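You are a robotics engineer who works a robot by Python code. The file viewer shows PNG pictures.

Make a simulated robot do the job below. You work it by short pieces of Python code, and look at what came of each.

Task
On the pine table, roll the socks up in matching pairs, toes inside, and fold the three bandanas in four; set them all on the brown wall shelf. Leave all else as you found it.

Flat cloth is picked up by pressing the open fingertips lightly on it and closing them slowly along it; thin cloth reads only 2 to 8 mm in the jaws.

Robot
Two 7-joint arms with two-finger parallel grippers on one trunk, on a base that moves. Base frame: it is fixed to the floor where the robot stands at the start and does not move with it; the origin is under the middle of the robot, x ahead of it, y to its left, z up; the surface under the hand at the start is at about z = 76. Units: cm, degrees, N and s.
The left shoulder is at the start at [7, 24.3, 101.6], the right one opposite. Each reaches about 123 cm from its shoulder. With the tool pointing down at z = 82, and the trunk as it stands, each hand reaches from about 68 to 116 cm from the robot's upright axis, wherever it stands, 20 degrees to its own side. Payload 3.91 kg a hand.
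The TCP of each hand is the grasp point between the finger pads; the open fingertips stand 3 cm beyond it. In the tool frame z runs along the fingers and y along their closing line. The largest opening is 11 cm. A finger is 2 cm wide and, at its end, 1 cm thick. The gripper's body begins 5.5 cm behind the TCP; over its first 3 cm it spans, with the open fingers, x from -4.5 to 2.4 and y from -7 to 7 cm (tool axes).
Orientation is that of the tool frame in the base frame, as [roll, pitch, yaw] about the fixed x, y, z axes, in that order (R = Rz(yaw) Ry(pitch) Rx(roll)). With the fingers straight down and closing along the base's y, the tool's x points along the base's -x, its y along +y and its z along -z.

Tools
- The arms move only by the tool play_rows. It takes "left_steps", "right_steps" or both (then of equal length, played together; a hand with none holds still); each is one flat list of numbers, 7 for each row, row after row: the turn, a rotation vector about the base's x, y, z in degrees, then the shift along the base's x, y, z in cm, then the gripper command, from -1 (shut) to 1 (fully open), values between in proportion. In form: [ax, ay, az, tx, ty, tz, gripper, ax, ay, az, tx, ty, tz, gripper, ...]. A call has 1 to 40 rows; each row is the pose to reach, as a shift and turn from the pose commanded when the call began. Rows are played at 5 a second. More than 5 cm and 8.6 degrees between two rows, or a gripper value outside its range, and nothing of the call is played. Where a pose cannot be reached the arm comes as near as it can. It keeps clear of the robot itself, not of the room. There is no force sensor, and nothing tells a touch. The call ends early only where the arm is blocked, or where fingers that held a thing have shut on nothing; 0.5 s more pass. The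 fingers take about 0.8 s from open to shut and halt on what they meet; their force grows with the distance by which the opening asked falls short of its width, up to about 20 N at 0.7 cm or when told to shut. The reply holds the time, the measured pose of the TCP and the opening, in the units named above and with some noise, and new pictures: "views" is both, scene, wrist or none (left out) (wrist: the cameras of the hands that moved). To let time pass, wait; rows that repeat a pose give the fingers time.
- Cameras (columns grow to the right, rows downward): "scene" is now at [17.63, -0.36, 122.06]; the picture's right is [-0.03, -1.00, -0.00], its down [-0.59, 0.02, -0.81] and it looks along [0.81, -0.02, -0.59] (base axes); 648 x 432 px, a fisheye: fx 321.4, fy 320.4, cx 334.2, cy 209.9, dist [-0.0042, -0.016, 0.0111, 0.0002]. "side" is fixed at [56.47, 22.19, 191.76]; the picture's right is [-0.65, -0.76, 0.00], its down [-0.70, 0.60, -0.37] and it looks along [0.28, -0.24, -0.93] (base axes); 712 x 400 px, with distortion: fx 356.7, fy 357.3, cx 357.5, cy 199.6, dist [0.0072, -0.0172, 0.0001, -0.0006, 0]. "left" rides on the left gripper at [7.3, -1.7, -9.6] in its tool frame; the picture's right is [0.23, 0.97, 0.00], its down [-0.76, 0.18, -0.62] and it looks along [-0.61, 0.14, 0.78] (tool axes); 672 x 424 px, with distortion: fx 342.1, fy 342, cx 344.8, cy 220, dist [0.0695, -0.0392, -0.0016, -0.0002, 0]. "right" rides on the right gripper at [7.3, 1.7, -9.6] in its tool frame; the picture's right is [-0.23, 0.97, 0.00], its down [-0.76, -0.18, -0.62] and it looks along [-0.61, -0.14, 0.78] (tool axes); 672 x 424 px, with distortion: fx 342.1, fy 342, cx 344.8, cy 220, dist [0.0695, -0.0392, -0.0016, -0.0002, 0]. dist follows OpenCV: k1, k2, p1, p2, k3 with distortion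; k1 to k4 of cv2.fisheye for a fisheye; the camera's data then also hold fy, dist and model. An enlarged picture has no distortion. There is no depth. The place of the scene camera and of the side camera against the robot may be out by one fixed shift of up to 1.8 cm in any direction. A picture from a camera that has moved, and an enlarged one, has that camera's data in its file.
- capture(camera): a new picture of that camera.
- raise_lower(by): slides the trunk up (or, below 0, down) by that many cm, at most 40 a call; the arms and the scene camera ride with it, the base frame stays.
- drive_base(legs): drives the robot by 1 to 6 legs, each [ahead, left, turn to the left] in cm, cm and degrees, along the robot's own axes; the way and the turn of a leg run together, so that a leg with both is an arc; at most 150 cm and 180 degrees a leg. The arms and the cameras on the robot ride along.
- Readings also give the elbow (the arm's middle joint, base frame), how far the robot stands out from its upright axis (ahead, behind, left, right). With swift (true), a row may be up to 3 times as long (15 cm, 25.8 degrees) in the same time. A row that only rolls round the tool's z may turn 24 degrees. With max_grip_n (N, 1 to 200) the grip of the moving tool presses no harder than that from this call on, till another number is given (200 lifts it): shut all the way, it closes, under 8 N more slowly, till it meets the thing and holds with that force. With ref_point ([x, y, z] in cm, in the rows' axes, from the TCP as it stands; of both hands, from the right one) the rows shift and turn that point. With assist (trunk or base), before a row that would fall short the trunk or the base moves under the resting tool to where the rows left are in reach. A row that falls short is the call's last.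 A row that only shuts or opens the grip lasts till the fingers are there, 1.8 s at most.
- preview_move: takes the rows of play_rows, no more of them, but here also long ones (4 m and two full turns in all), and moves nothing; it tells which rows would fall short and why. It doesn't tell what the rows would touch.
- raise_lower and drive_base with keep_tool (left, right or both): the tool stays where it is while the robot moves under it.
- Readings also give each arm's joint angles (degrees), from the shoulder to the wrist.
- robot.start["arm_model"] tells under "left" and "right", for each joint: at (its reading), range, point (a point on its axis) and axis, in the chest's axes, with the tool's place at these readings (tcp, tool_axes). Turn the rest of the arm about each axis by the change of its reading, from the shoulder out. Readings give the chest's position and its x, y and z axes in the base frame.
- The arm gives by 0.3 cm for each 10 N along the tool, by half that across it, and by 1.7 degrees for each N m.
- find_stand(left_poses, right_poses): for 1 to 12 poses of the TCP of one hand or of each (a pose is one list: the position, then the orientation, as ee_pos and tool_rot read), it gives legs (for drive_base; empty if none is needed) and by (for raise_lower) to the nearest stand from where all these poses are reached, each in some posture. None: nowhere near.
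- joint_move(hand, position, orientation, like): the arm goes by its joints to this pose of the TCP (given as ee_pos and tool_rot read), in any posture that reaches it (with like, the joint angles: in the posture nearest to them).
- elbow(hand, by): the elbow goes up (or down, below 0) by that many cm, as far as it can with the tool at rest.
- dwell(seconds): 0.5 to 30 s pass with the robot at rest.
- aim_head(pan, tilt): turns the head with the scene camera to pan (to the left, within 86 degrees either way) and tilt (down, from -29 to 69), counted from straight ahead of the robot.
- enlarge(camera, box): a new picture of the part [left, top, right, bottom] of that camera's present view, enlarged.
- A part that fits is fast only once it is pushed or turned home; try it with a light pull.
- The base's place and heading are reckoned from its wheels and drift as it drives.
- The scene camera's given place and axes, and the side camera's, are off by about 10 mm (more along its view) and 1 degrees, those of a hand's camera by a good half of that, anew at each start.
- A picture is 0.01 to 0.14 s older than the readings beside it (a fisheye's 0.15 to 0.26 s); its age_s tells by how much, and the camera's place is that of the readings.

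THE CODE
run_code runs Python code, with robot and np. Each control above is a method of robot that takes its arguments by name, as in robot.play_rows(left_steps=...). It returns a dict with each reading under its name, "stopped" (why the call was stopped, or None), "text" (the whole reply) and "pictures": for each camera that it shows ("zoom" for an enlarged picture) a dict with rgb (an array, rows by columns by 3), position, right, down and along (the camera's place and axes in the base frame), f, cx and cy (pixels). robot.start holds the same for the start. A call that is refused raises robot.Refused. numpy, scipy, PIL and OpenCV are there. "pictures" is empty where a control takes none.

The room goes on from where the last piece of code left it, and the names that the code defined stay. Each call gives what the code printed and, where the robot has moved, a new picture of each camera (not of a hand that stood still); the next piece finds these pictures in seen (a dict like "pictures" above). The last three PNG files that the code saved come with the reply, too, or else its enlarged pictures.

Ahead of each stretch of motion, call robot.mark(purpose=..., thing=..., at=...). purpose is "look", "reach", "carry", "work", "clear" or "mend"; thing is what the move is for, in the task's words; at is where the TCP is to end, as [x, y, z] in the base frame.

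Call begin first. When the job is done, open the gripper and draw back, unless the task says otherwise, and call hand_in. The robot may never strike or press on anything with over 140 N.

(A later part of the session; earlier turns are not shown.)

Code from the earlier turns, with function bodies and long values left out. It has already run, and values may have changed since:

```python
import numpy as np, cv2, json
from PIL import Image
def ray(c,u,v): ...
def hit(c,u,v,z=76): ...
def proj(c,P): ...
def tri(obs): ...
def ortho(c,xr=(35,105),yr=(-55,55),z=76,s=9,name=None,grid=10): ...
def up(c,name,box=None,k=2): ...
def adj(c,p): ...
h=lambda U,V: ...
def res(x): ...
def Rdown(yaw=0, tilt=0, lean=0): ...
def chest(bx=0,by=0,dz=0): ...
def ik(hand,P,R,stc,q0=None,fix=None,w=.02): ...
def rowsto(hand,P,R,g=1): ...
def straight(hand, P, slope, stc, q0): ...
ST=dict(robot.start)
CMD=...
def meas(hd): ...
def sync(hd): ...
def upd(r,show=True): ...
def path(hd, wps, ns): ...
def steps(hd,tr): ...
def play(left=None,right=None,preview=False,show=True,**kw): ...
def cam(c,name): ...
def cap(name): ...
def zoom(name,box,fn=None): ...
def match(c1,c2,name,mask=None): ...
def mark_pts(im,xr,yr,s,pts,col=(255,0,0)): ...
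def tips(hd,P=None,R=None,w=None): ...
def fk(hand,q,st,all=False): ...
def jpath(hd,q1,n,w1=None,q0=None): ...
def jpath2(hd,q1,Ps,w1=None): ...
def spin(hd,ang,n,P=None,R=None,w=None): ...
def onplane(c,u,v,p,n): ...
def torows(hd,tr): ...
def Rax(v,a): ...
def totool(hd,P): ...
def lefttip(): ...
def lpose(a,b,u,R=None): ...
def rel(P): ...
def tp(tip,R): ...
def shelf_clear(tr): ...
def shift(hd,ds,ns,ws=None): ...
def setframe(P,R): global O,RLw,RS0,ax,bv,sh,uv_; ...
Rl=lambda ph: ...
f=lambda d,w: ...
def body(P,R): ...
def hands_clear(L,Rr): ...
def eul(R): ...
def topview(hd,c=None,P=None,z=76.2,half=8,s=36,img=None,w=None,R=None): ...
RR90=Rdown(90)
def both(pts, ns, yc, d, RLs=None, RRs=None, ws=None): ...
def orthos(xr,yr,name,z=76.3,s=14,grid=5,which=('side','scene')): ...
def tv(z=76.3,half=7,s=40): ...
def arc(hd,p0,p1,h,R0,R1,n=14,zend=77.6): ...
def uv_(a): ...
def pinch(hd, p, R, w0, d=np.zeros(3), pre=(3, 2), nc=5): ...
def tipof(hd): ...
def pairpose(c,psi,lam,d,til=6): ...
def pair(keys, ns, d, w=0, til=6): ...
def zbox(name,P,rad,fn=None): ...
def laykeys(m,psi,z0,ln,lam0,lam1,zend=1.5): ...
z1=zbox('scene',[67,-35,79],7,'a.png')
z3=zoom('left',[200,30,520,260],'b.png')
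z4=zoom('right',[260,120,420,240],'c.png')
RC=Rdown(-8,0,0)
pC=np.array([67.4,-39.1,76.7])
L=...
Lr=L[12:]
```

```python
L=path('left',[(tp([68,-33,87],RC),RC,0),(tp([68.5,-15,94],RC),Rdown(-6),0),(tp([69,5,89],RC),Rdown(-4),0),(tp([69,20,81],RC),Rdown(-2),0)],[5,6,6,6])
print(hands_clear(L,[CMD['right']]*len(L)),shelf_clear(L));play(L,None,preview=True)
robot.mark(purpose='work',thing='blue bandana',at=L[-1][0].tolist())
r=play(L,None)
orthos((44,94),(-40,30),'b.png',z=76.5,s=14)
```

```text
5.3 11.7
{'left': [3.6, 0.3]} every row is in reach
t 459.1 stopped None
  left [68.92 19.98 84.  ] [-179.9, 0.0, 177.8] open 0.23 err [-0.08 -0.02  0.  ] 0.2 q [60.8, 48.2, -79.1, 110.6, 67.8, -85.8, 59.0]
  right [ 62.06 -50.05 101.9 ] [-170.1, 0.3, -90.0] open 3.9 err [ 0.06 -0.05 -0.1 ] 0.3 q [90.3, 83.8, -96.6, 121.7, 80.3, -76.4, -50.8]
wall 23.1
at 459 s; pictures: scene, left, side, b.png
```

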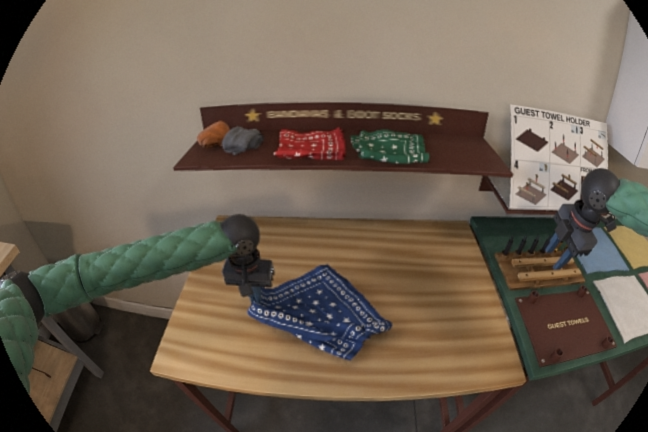

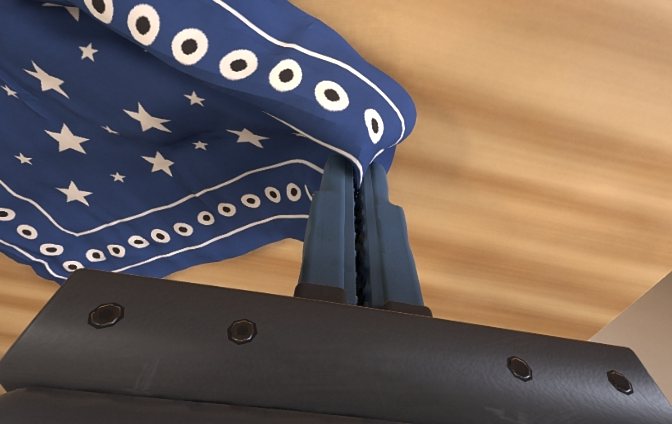

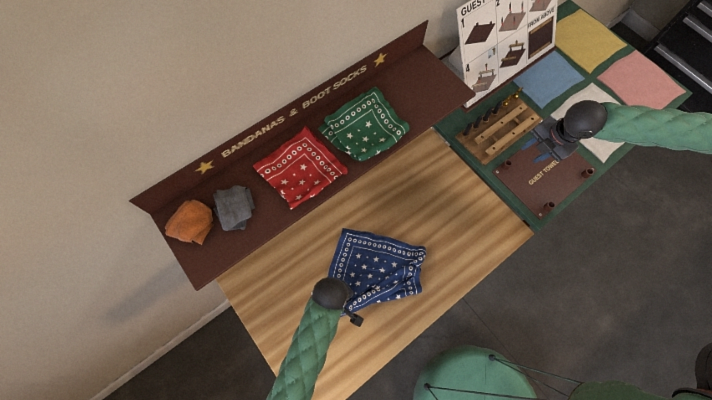

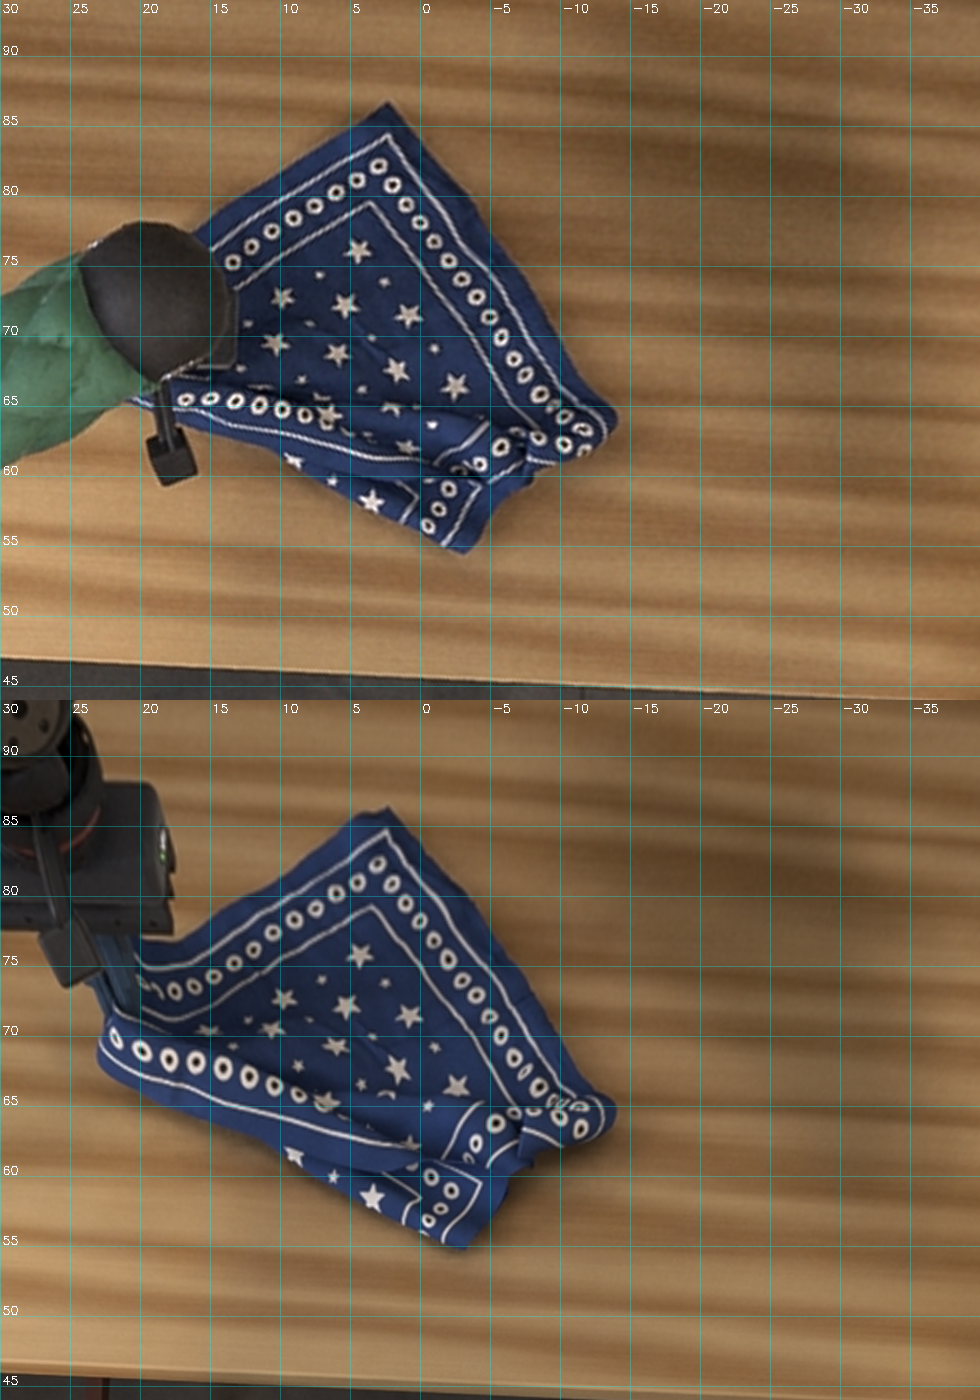

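```python
z1=zbox('scene',[69,20,79],7,'a.png');z3=zoom('left',[260,40,480,260],'b.png');z2=zbox('side',[69,20,78],9,'c.png')
```

```text
at 459 s; pictures: a.png, b.png, c.png
```

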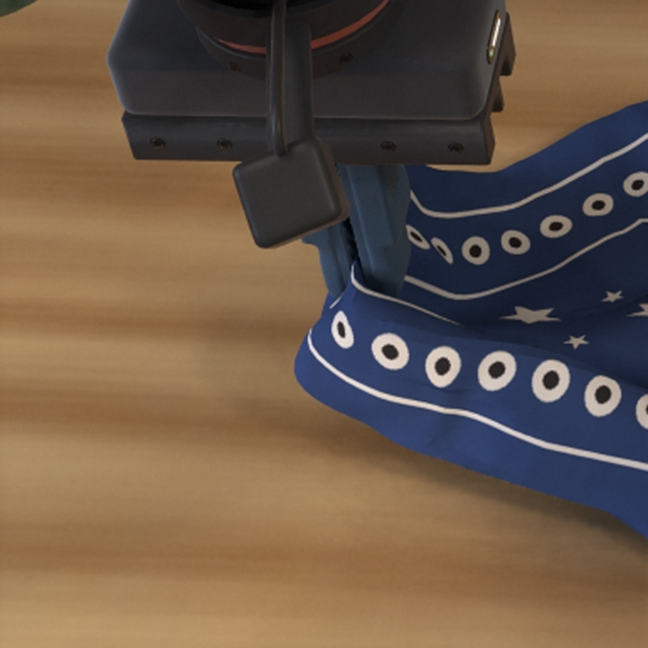

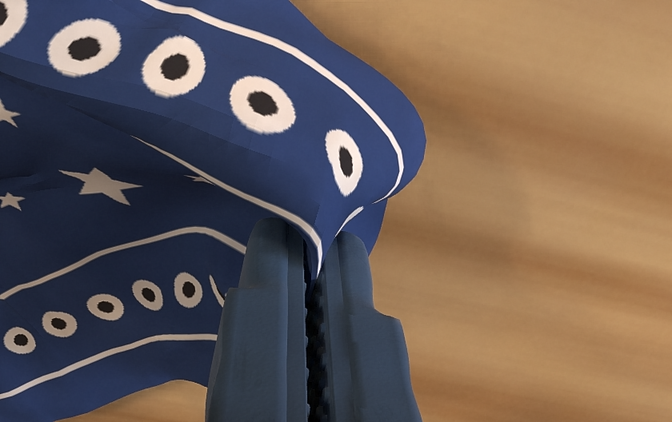

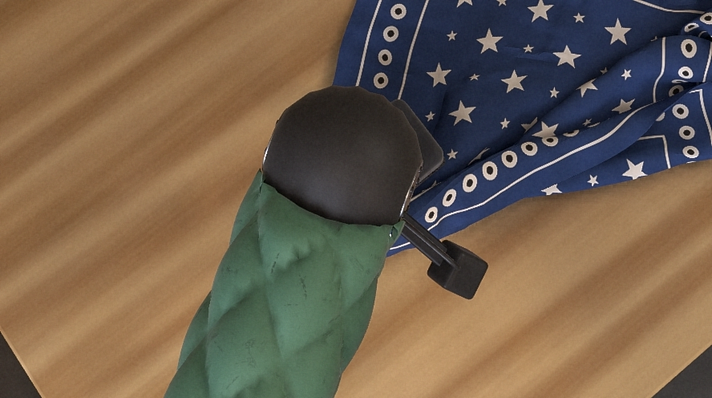

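```python
R_=Rdown(-2)
L=path('left',[(tp([69,21,87.5],R_),R_,0),(tp([69,18,82.5],R_),R_,0),(tp([69,13.5,77.4],R_),R_,0),(tp([69,13.2,77.6],R_),R_,3.2),(tp([68.5,16,82],R_),Rdown(-20),3.8),(tp([68,21,83],R_),Rdown(-45),3.8)],[4,3,3,3,4,4])
L=[(P,R,(0 if w<.01 else max(w,1.5))) for P,R,w in L]
RA=Rdown(123,0,-10)
Rr=path('right',[([67,-33,97],Rdown(100,0,-12),3.8),([77,-10,88],Rdown(117,0,-14),3.8),(tp([82.5,2.0,79.3],RA),RA,3.8)],[7,7,7])
print(hands_clear(L,Rr),shelf_clear(Rr));play(L,Rr,preview=True)
robot.mark(purpose='reach',thing='blue bandana',at=Rr[-1][0].tolist())
r=play(L,Rr)
tv(z=76.2,half=8,s=36)
orthos((50,94),(-20,30),'b.png',z=76.3,s=14)
```

```text
11.4 4.2
{'left': [2.8, 6.3], 'right': [4.3, 2.4]} every row is in reach
t 464.4 stopped None
  left [68.   20.93 86.  ] [-179.8, 0.1, 134.8] open 3.83 err [ 0.   -0.07 -0.  ] 0.3 q [65.1, 50.2, -82.7, 113.3, 70.3, -84.9, 17.7]
  right [82.07  1.71 82.19] [-170.1, 0.3, -57.1] open 3.9 err [ 0.01 -0.01 -0.06] 0.3 q [79.5, 24.2, -102.1, 89.4, 73.6, -65.2, -52.9]
wall 23.4
at 464 s; pictures: scene, right, left, side, a.png, b.png
```

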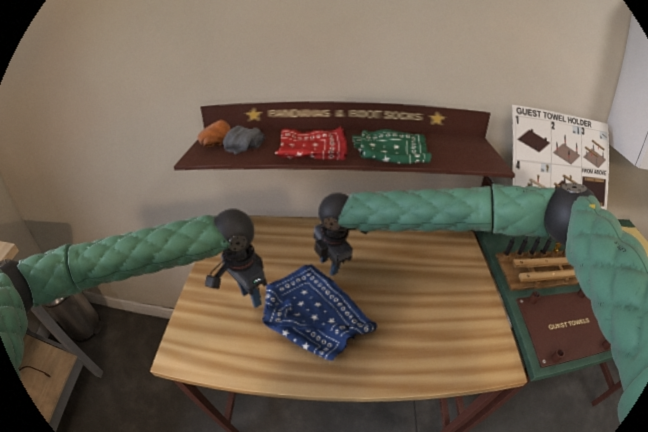

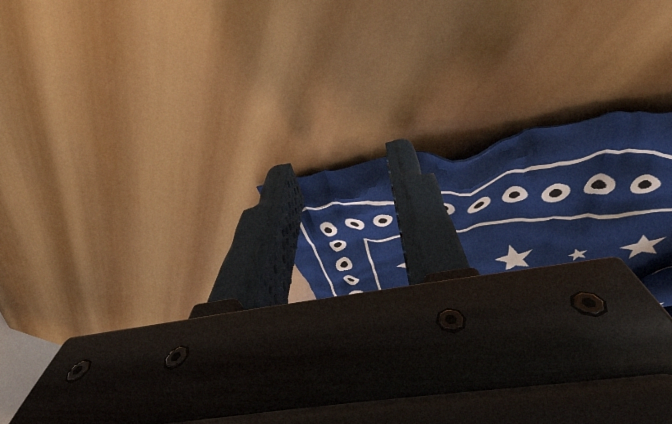

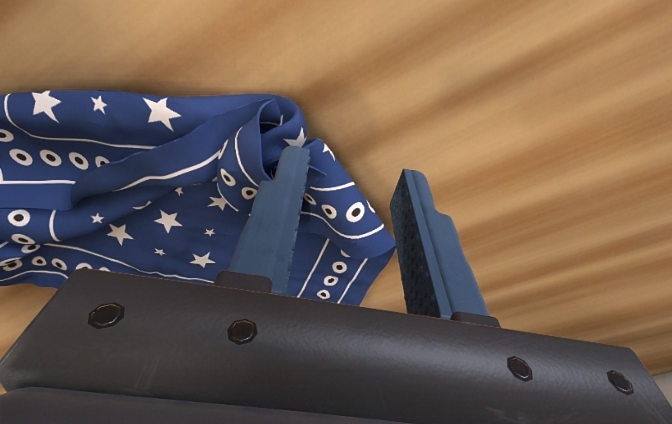

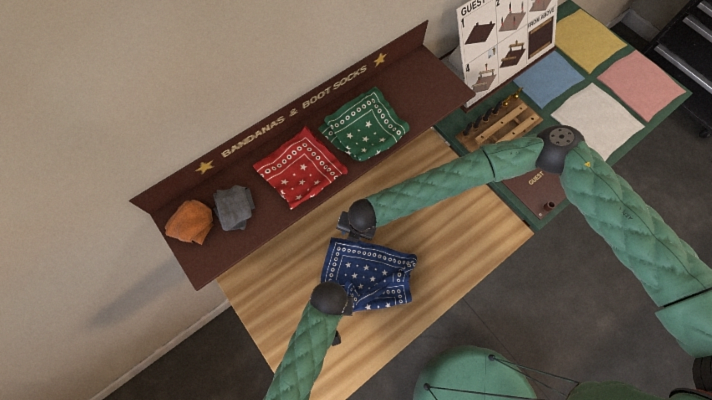

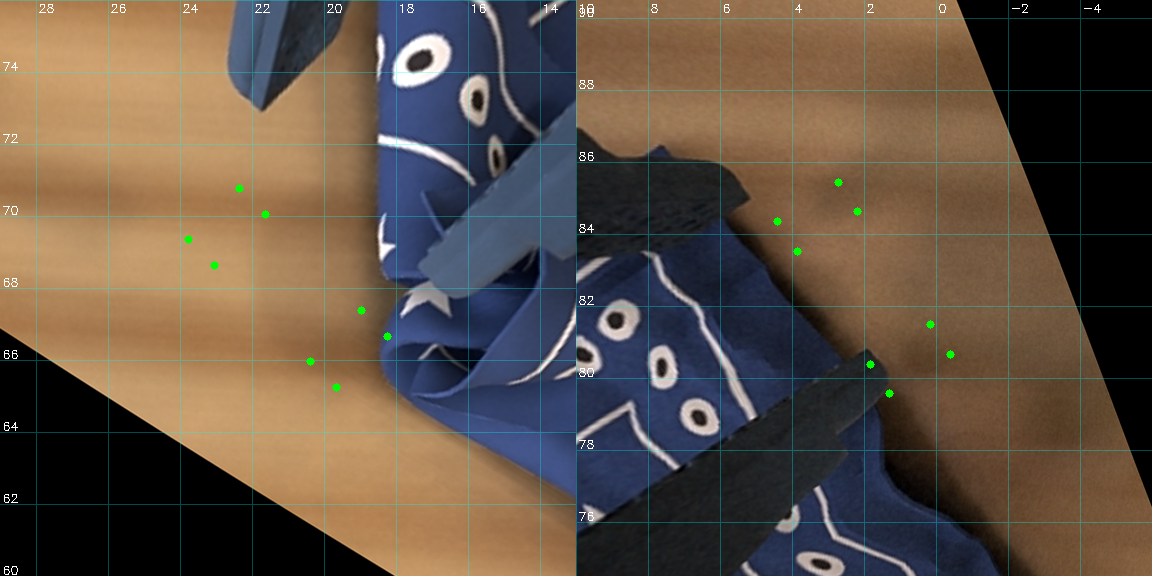

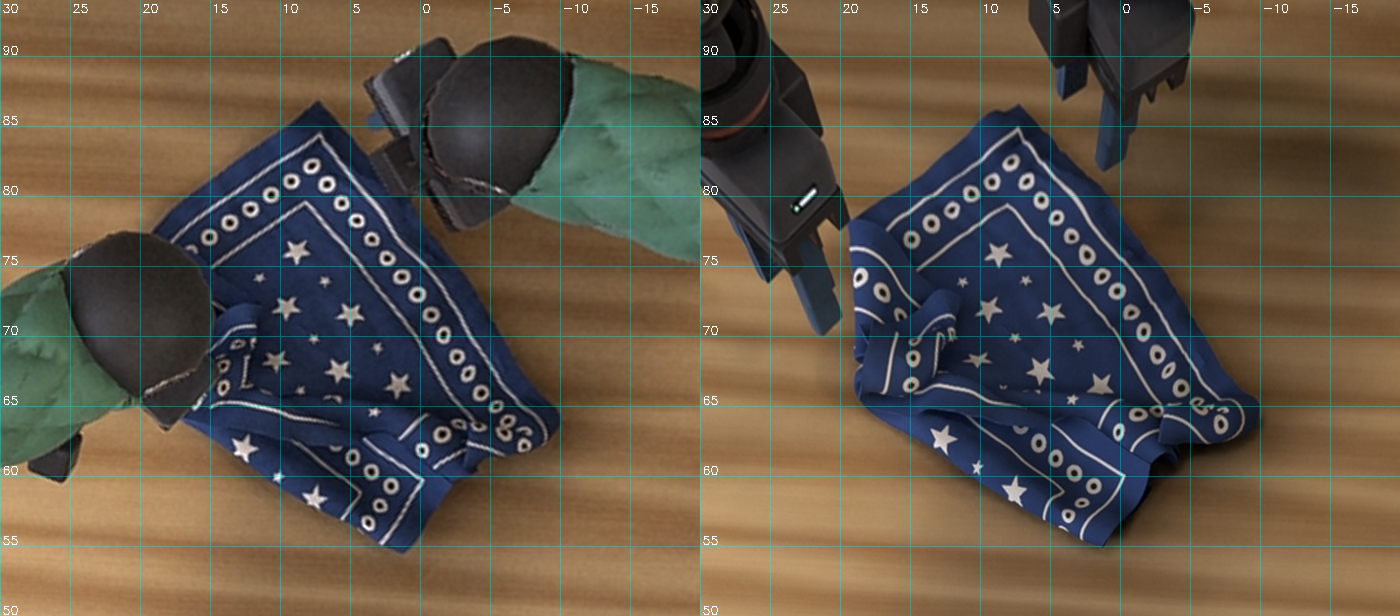

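```python
z1=zbox('scene',[68,14,78],7,'a.png');z3=zoom('left',[170,80,410,310],'b.png');z5=zbox('scene',[62,-3,77],7,'c.png')
```

```text
at 464 s; pictures: a.png, b.png, c.png
```

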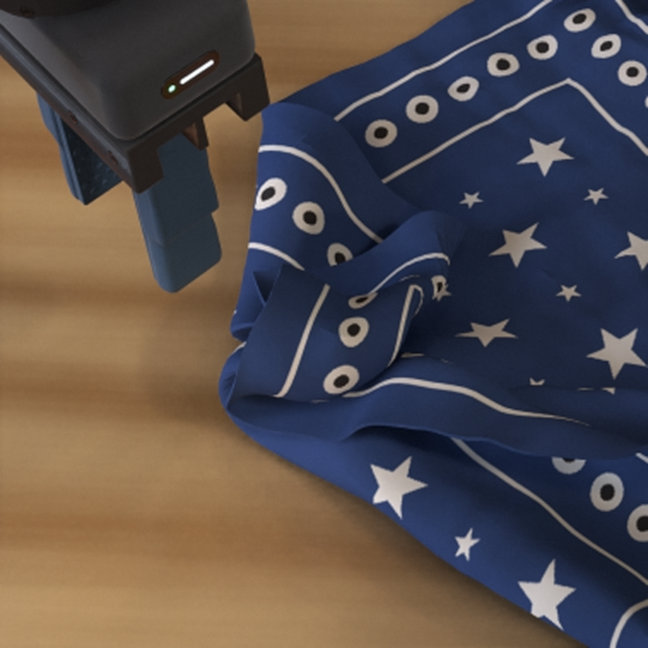

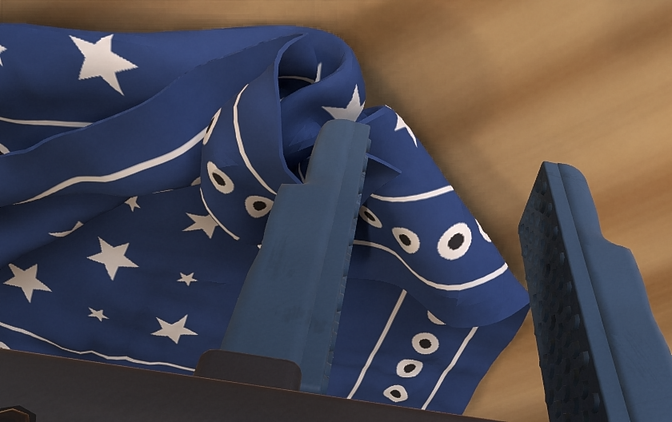

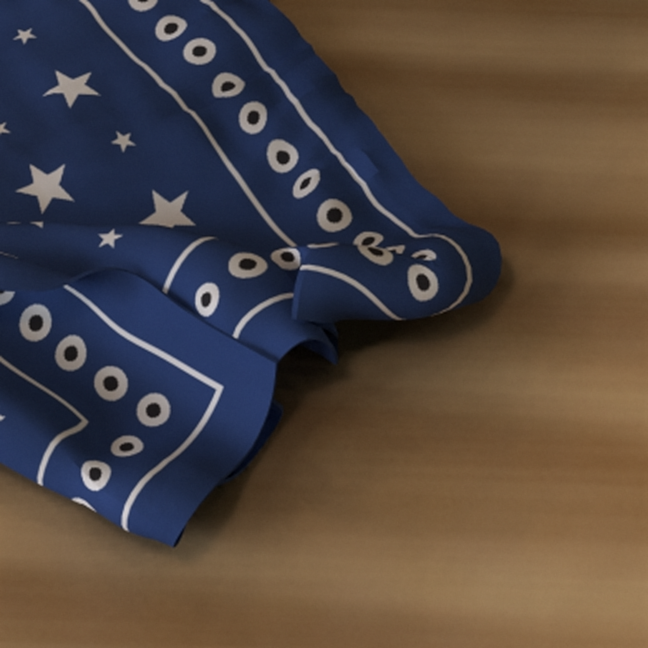

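```python
RA=Rdown(125);pA=np.array([83.45,7.2,75.92])
Rr=path('right',[(tp(pA+[-.3,-.5,2.2],RA),Rdown(125,0,-4),3.8)],[4])
L=path('left',[([67.5,27,88],Rdown(-55,6),3.8)],[4])
print(hands_clear(L,Rr),shelf_clear(Rr))
robot.mark(purpose='reach',thing='blue bandana',at=tp(pA,RA).tolist())
r=play(L,Rr)
Image.fromarray(topview('right',c=pA[:2],P=tp(pA,RA),R=RA,z=76.15,half=7,s=45,img=cap('right'))).save('a.png')
```

```text
14.2 3.1
t 465.7 stopped None
  left [67.5  26.87 88.02] [179.9, 6.1, 124.9] open 3.83 err [ 0.   -0.13  0.02] 0.2 q [65.1, 58.3, -81.4, 116.3, 71.8, -78.1, 2.9]
  right [83.11  6.71 81.08] [-175.8, -0.1, -55.0] open 3.9 err [-0.04  0.01 -0.04] 0.2 q [78.7, 17.2, -101.6, 81.4, 78.3, -69.9, -57.6]
wall 1.1
at 466 s; pictures: scene, right, left, side, a.png
```

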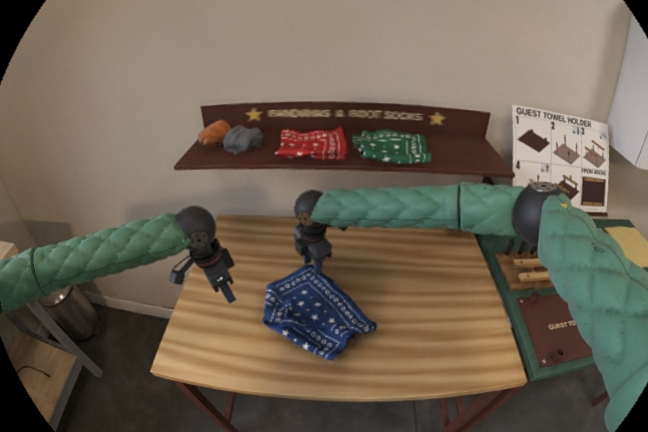

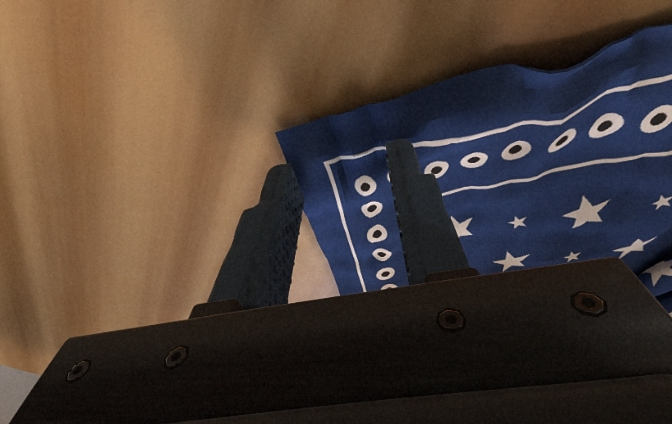

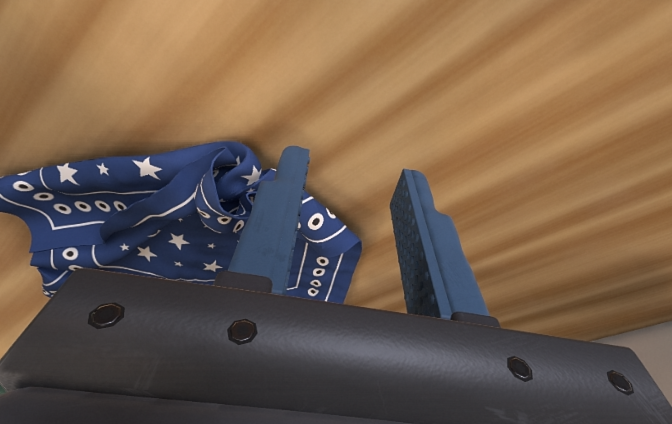

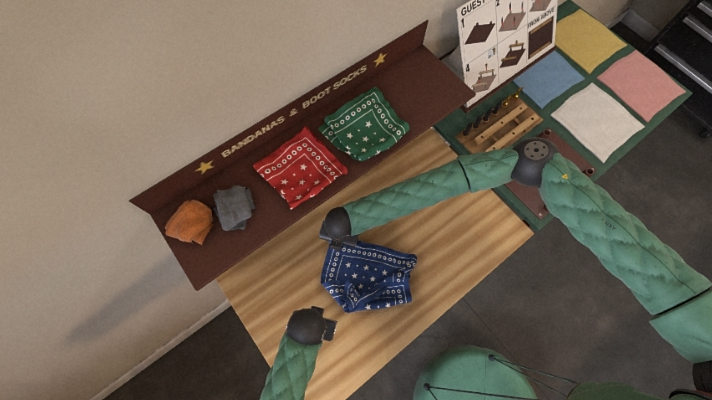

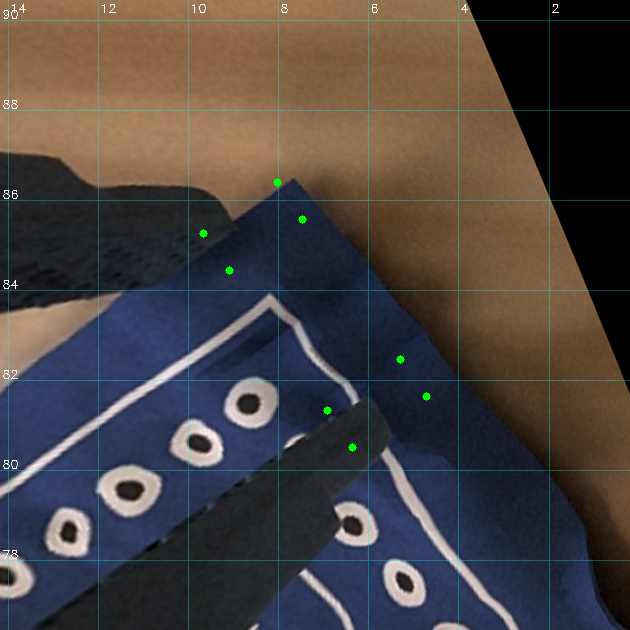

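```python
pA=pA+[-.1,.15,0]
Rr=pinch('right',pA,RA,3.8,pre=(2,2),nc=4)
r=play(None,Rr)
print([k for k in ST.keys()][:40])
```

```text
t 473.1 stopped None
  left [67.44 26.91 88.01] [180.0, 6.2, 124.9] open 3.83 err [-0.06 -0.09  0.01] 0.2 q [65.1, 58.3, -81.4, 116.2, 71.9, -78.0, 2.8]
  right [83.39  7.35 79.2 ] [179.9, -0.2, -55.0] open 0.61 err [ 0.04 -0.    0.28] 0.2 q [78.0, 14.4, -102.5, 76.6, 81.3, -72.2, -60.1]
wall 30.0
['stopped', 'text', 'time_s', 'left_ee_pos', 'left_tool_rot', 'left_opening', 'left_joint angles', 'left_elbow', 'right_ee_pos', 'right_tool_rot', 'right_opening', 'right_joint angles', 'right_elbow', 'trunk travel left (down, up)', 'robot x, y, heading', 'stands out', 'chest position', 'chest axes', 'head pan, tilt', 'pictures', 'arm_model', "left joints allow a turn about the tool's z of", "right joints allow a turn about the tool's z of", 'stopped in row 9 (left hand)', 'stopped in row 1 (left hand)']
at 473 s; pictures: scene, right, side
```

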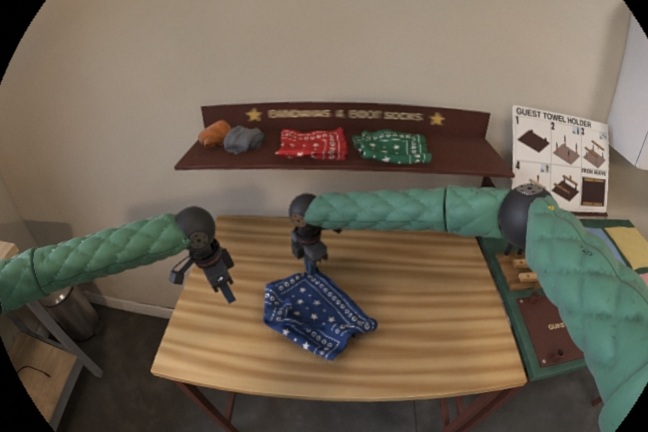

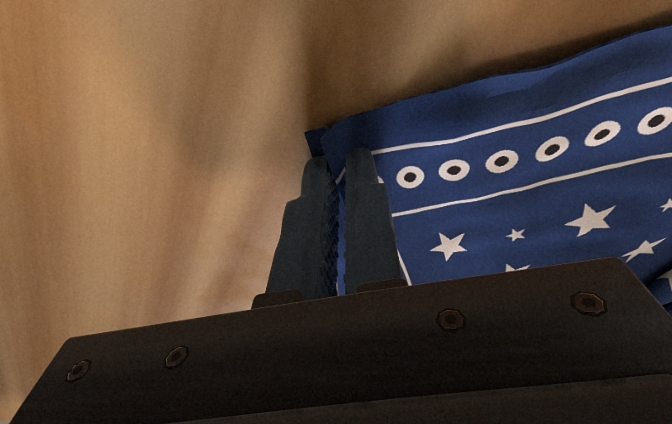

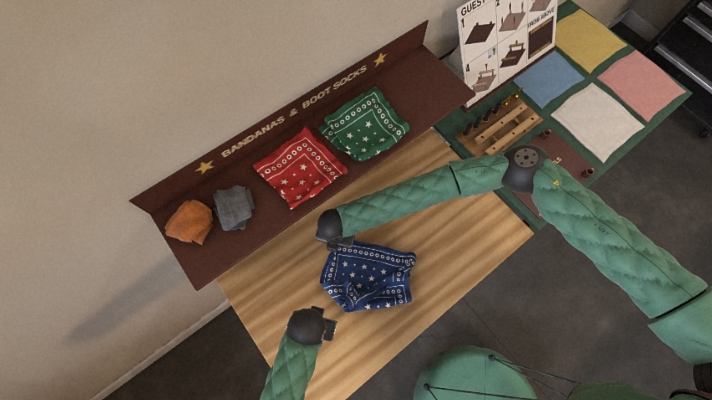

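```python
Rr=path('right',[(tp([79.5,5,79.5],RA),Rdown(122,0,-6),0),(tp([72,0,92],RA),Rdown(110,0,-4),0),(tp([69,-5,110],RR90),Rdown(96),0),(tp([69,-6,121],RR90),RR90,0)],[4,6,6,6])
RH=Rdown(-90,75)
L=path('left',[(tp([68,24,89],Rdown(-75,40)),Rdown(-75,40),5),(tp([69,16,91.5],RH),RH,6)],[11,11])
print(hands_clear(L,Rr),shelf_clear(Rr));play(L,Rr,preview=True)
robot.mark(purpose='work',thing='blue bandana',at=Rr[-1][0].tolist())
r=play(L,Rr)
z1=zbox('scene',[69,-6,97],19,'a.png')
```

```text
15.9 4.4
{'left': [0.9, 3.6], 'right': [3.5, 2.4]} every row is in reach
t 478.1 stopped None
  left [69.01 18.79 92.3 ] [178.7, 75.4, 88.6] open 5.84 err [ 0.01 -0.11  0.02] 0.5 q [40.6, 57.2, -58.2, 105.8, 137.5, -47.9, -83.7]
  right [ 68.99  -5.92 123.97] [179.9, -0.1, -89.8] open 0.25 err [-0.01  0.08 -0.03] 0.2 q [103.9, 36.1, -87.7, 110.3, 103.8, -95.7, -15.2]
wall 19.1
at 479 s; pictures: scene, right, left, side, a.png
```

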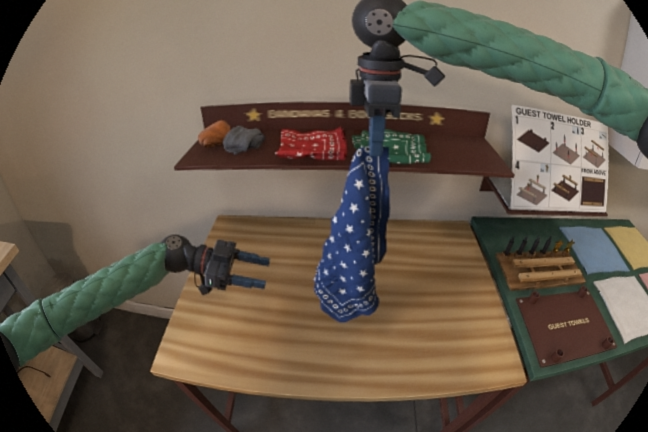

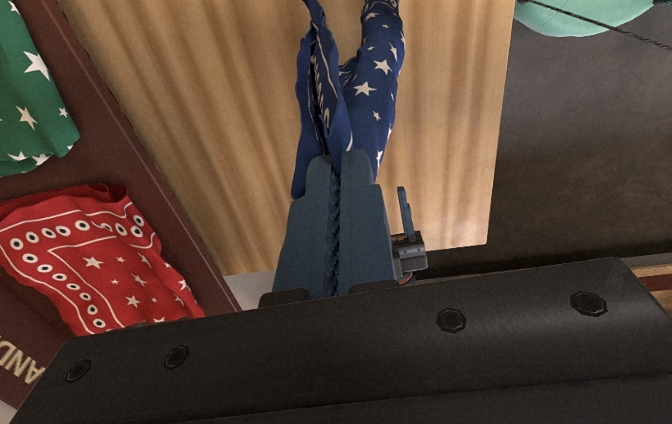

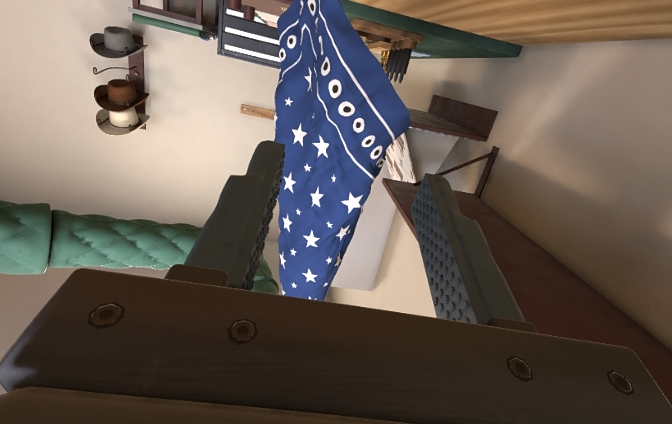

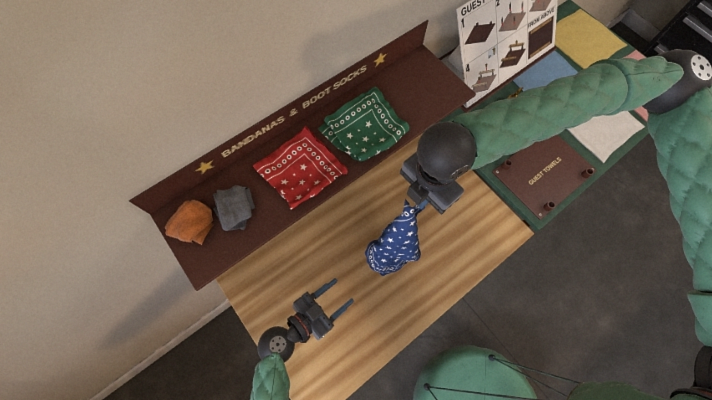

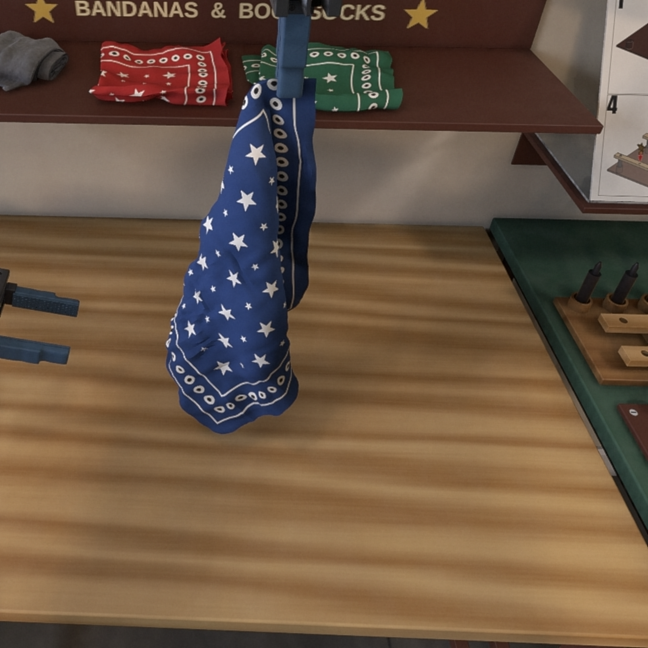

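```python
z4=zoom('right',[230,0,450,210],'a.png');z2=zbox('side',[70,-3,95],12,'b.png');z3=zoom('left',[230,0,470,230],'c.png')
```

```text
at 480 s; pictures: a.png, b.png, c.png
```

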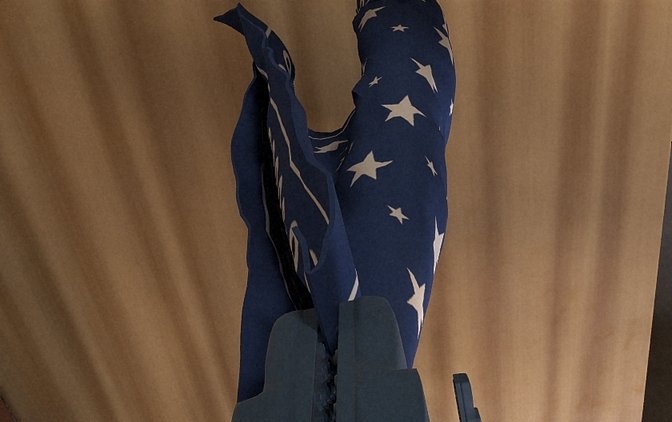

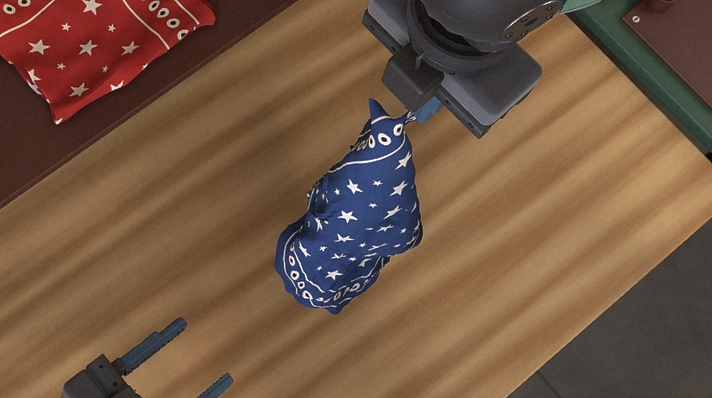

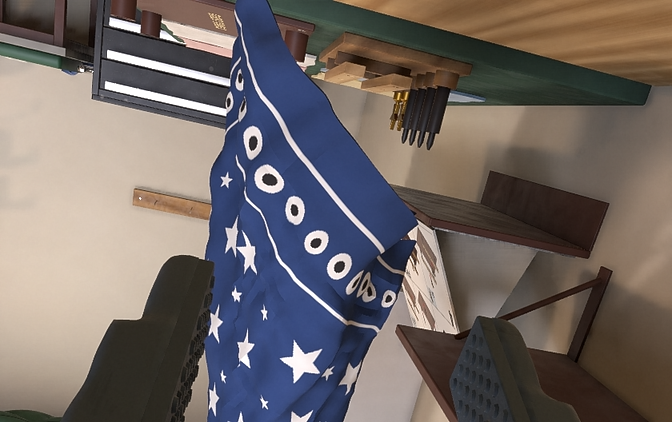

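```python
P0=CMD['right'][0]
Rr=path('right',[(P0+[0,0,1.5],Rdown(160),0),(P0+[-1,0,2],Rdown(228),0)],[9,9])
print(shelf_clear(Rr));play(None,Rr,preview=True)
robot.mark(purpose='work',thing='blue bandana',at=Rr[-1][0].tolist())
r=play(None,Rr)
z1=zbox('scene',[68,-4,93],10,'a.png');z2=zbox('side',[68,-4,93],10,'b.png');z3=zoom('left',[200,0,480,230],'c.png')
```

```text
19.8
{'right': [0.2, 7.8]} every row is in reach
t 484.2 stopped None
  left [69.01 18.79 92.29] [178.8, 75.4, 88.7] open 5.84 err [ 0.01 -0.11  0.01] 0.5 q [40.6, 57.2, -58.2, 105.9, 137.4, -47.9, -83.5]
  right [ 68.03  -6.01 126.02] [-179.8, 0.0, 48.2] open 0.26 err [ 0.03 -0.01  0.02] 0.3 q [97.9, 35.5, -77.8, 110.7, 101.9, -102.9, -150.9]
wall 12.5
at 486 s; pictures: scene, right, side, a.png, b.png, c.png
```

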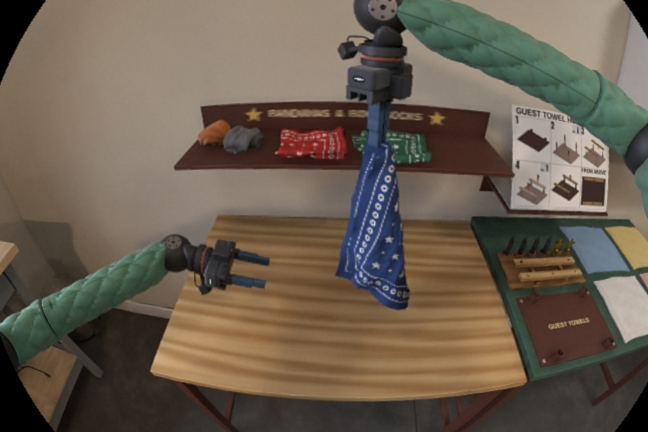

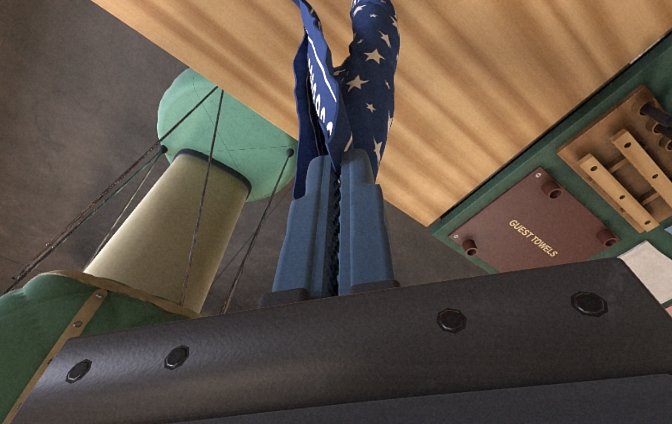

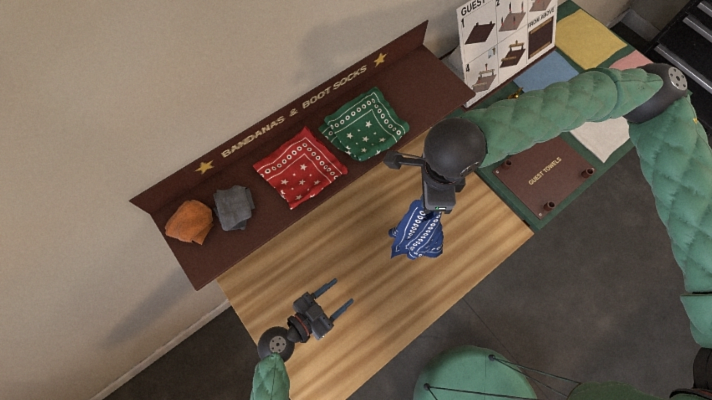

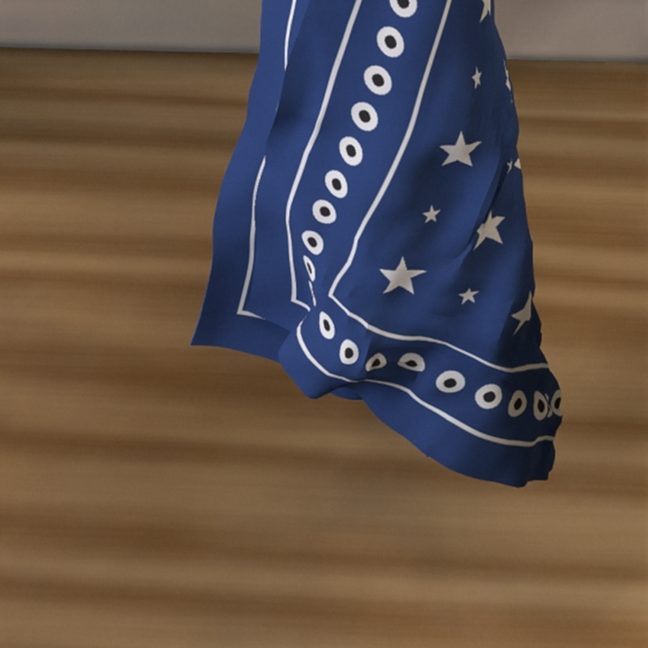

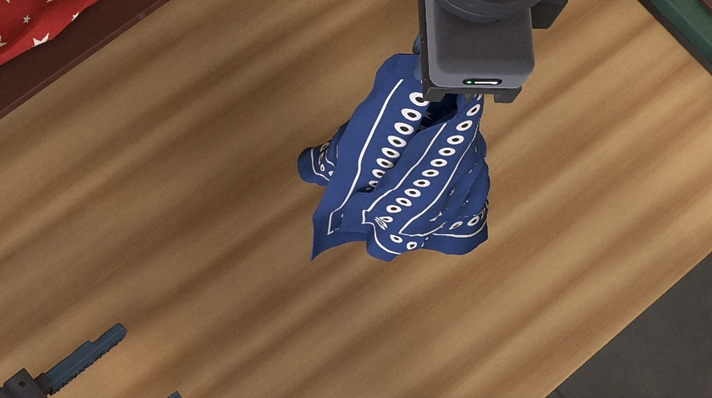

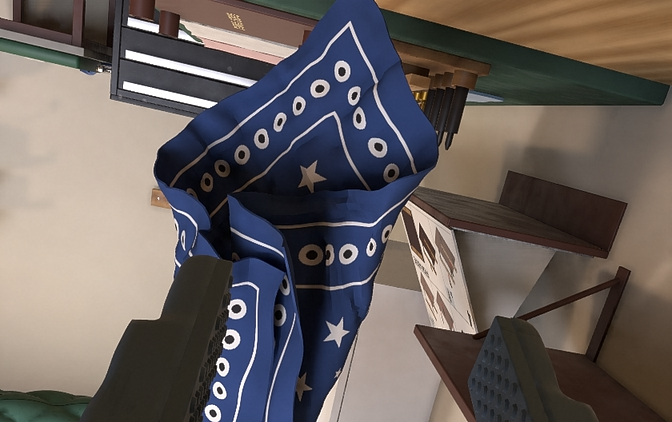

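```python
for nm,o in {'Cc tip':[(z1,191,345),(z2,311,260),(z3,230,196)],'Cc wl':[(z1,240,313),(z2,329,233)],'C1 wl':[(z1,292,301),(z2,364,213),(z3,255,284)],'C1 inner':[(z1,329,295),(z2,400,234)],'bottom wl':[(z3,350,21),(z1,375,385)]}.items():
    P,e=tri(o);print(nm,P.round(1),e)
def epi(ca,u,v,cb,poly):
    # point of ray (ca,u,v) whose picture in cb lies on the polyline
    o,d=ray(ca,u,v);T=np.linspace(20,130,2200);Q=o+T[:,None]*d;uv=proj(cb,Q);poly=np.array(poly,float)
    pts=np.vstack([np.linspace(poly[i],poly[i+1],40) for i in range(len(poly)-1)])
    D=np.linalg.norm(uv[:,None]-pts[None],axis=2).min(1);k=np.nanargmin(D);return Q[k].round(1),round(D[k],1)
c1edge_side=[(360,212),(370,200),(385,180),(402,155),(418,132),(440,120),(458,105)]
ccedge_side=[(311,260),(315,215),(335,170),(345,130),(375,85),(380,60)]
for p in[(268,280),(268,200),(275,130),(285,70),(297,10)]: print('C1 edge',epi(z1,*p,z2,c1edge_side))
for p in[(205,300),(215,220),(235,150),(257,70),(262,10)]: print('Cc edge',epi(z1,*p,z2,ccedge_side))
z6=zbox('scene',[66,-2,95],5,'a.png');z7=zbox('side',[66,-2,95],5,'b.png');z8=zoom('left',[260,90,380,210],'c.png')
```

```text
Cc tip [65.8  0.7 92.1] [0.65, 0.81, 1.4]
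Cc wl [67.1 -1.6 93.7] [0.06, 0.06]
C1 wl [66.  -3.9 96.2] [0.43, 0.39, 0.16]
C1 inner [63.  -4.6 99.1] [0.25, 0.25]
bottom wl [69.4 -8.6 83.8] [1.31, 1.31]
C1 edge (array([66.1, -2.6, 96.8]), np.float64(15.7))
C1 edge (array([ 65.9,  -2.5, 101.8]), np.float64(0.8))
C1 edge (array([ 65.7,  -2.6, 105.8]), np.float64(0.3))
C1 edge (array([ 65.6,  -2.9, 108.9]), np.float64(0.2))
C1 edge (array([ 65.5,  -3.2, 111.8]), np.float64(0.4))
Cc edge (array([67.3,  0. , 94.3]), np.float64(0.1))
Cc edge (array([68.1, -0.4, 98.5]), np.float64(0.5))
Cc edge (array([ 68.5,  -1.2, 102.2]), np.float64(0.5))
Cc edge (array([ 68.9,  -2. , 106.3]), np.float64(0.5))
Cc edge (array([ 69.1,  -2.2, 109.2]), np.float64(0.2))
at 487 s; pictures: a.png, b.png, c.png
```

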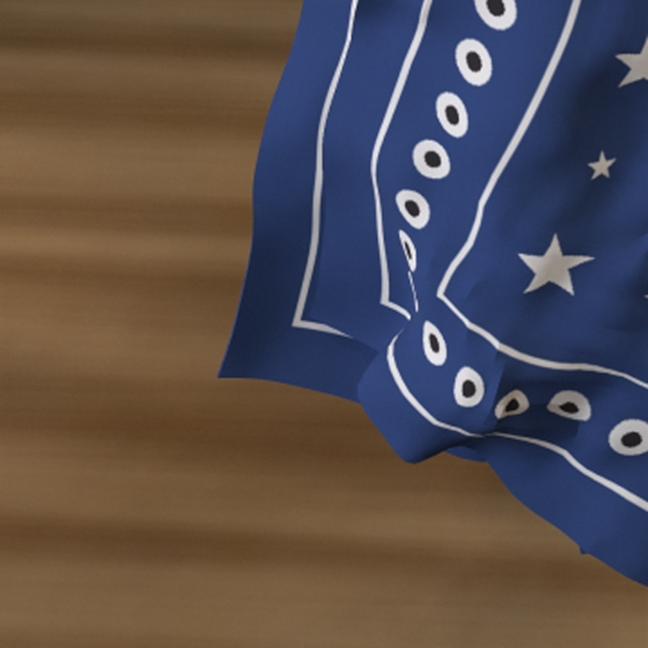

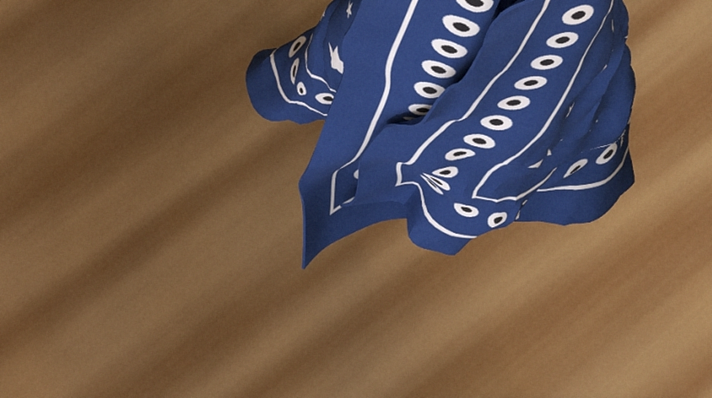

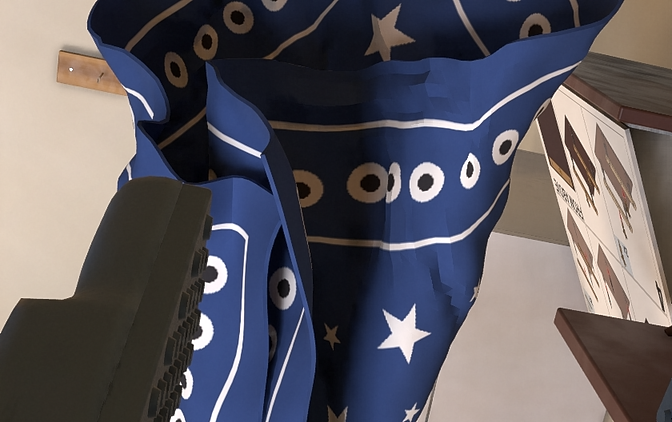

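```python
RG=Rdown(-103,82);zt=RG[:,2]
pI=np.array([65.1,-4.5,103.0])
L=path('left',[(tp([68,8,101],RG),Rdown(-98,80),3.4),(tp(pI-5*zt,RG),RG,3.4)],[5,4])
play(L,None,preview=True)
robot.mark(purpose='reach',thing='blue bandana',at=tp([65,-4.6,97],RG).tolist())
r=play(L,None)
z7=zbox('side',[66,-1,101],7,'b.png');z8=zoom('left',[220,20,460,240],'c.png');z6=zbox('scene',[66,-1,101],7,'a.png')
```

```text
{'left': [2.9, 1.9]} every row is in reach
t 489.6 stopped None
  left [ 66.93   3.19 104.1 ] [177.8, 82.0, 74.6] open 3.43 err [ 0.05 -0.03 -0.01] 0.4 q [50.7, 45.4, -60.8, 109.7, 137.1, -50.0, -73.5]
  right [ 68.07  -6.01 125.98] [-179.8, 0.1, 48.0] open 0.26 err [ 0.07 -0.01 -0.02] 0.2 q [97.9, 35.4, -77.9, 110.8, 101.9, -102.9, -150.7]
wall 9.4
at 490 s; pictures: scene, left, side, b.png, c.png, a.png
```

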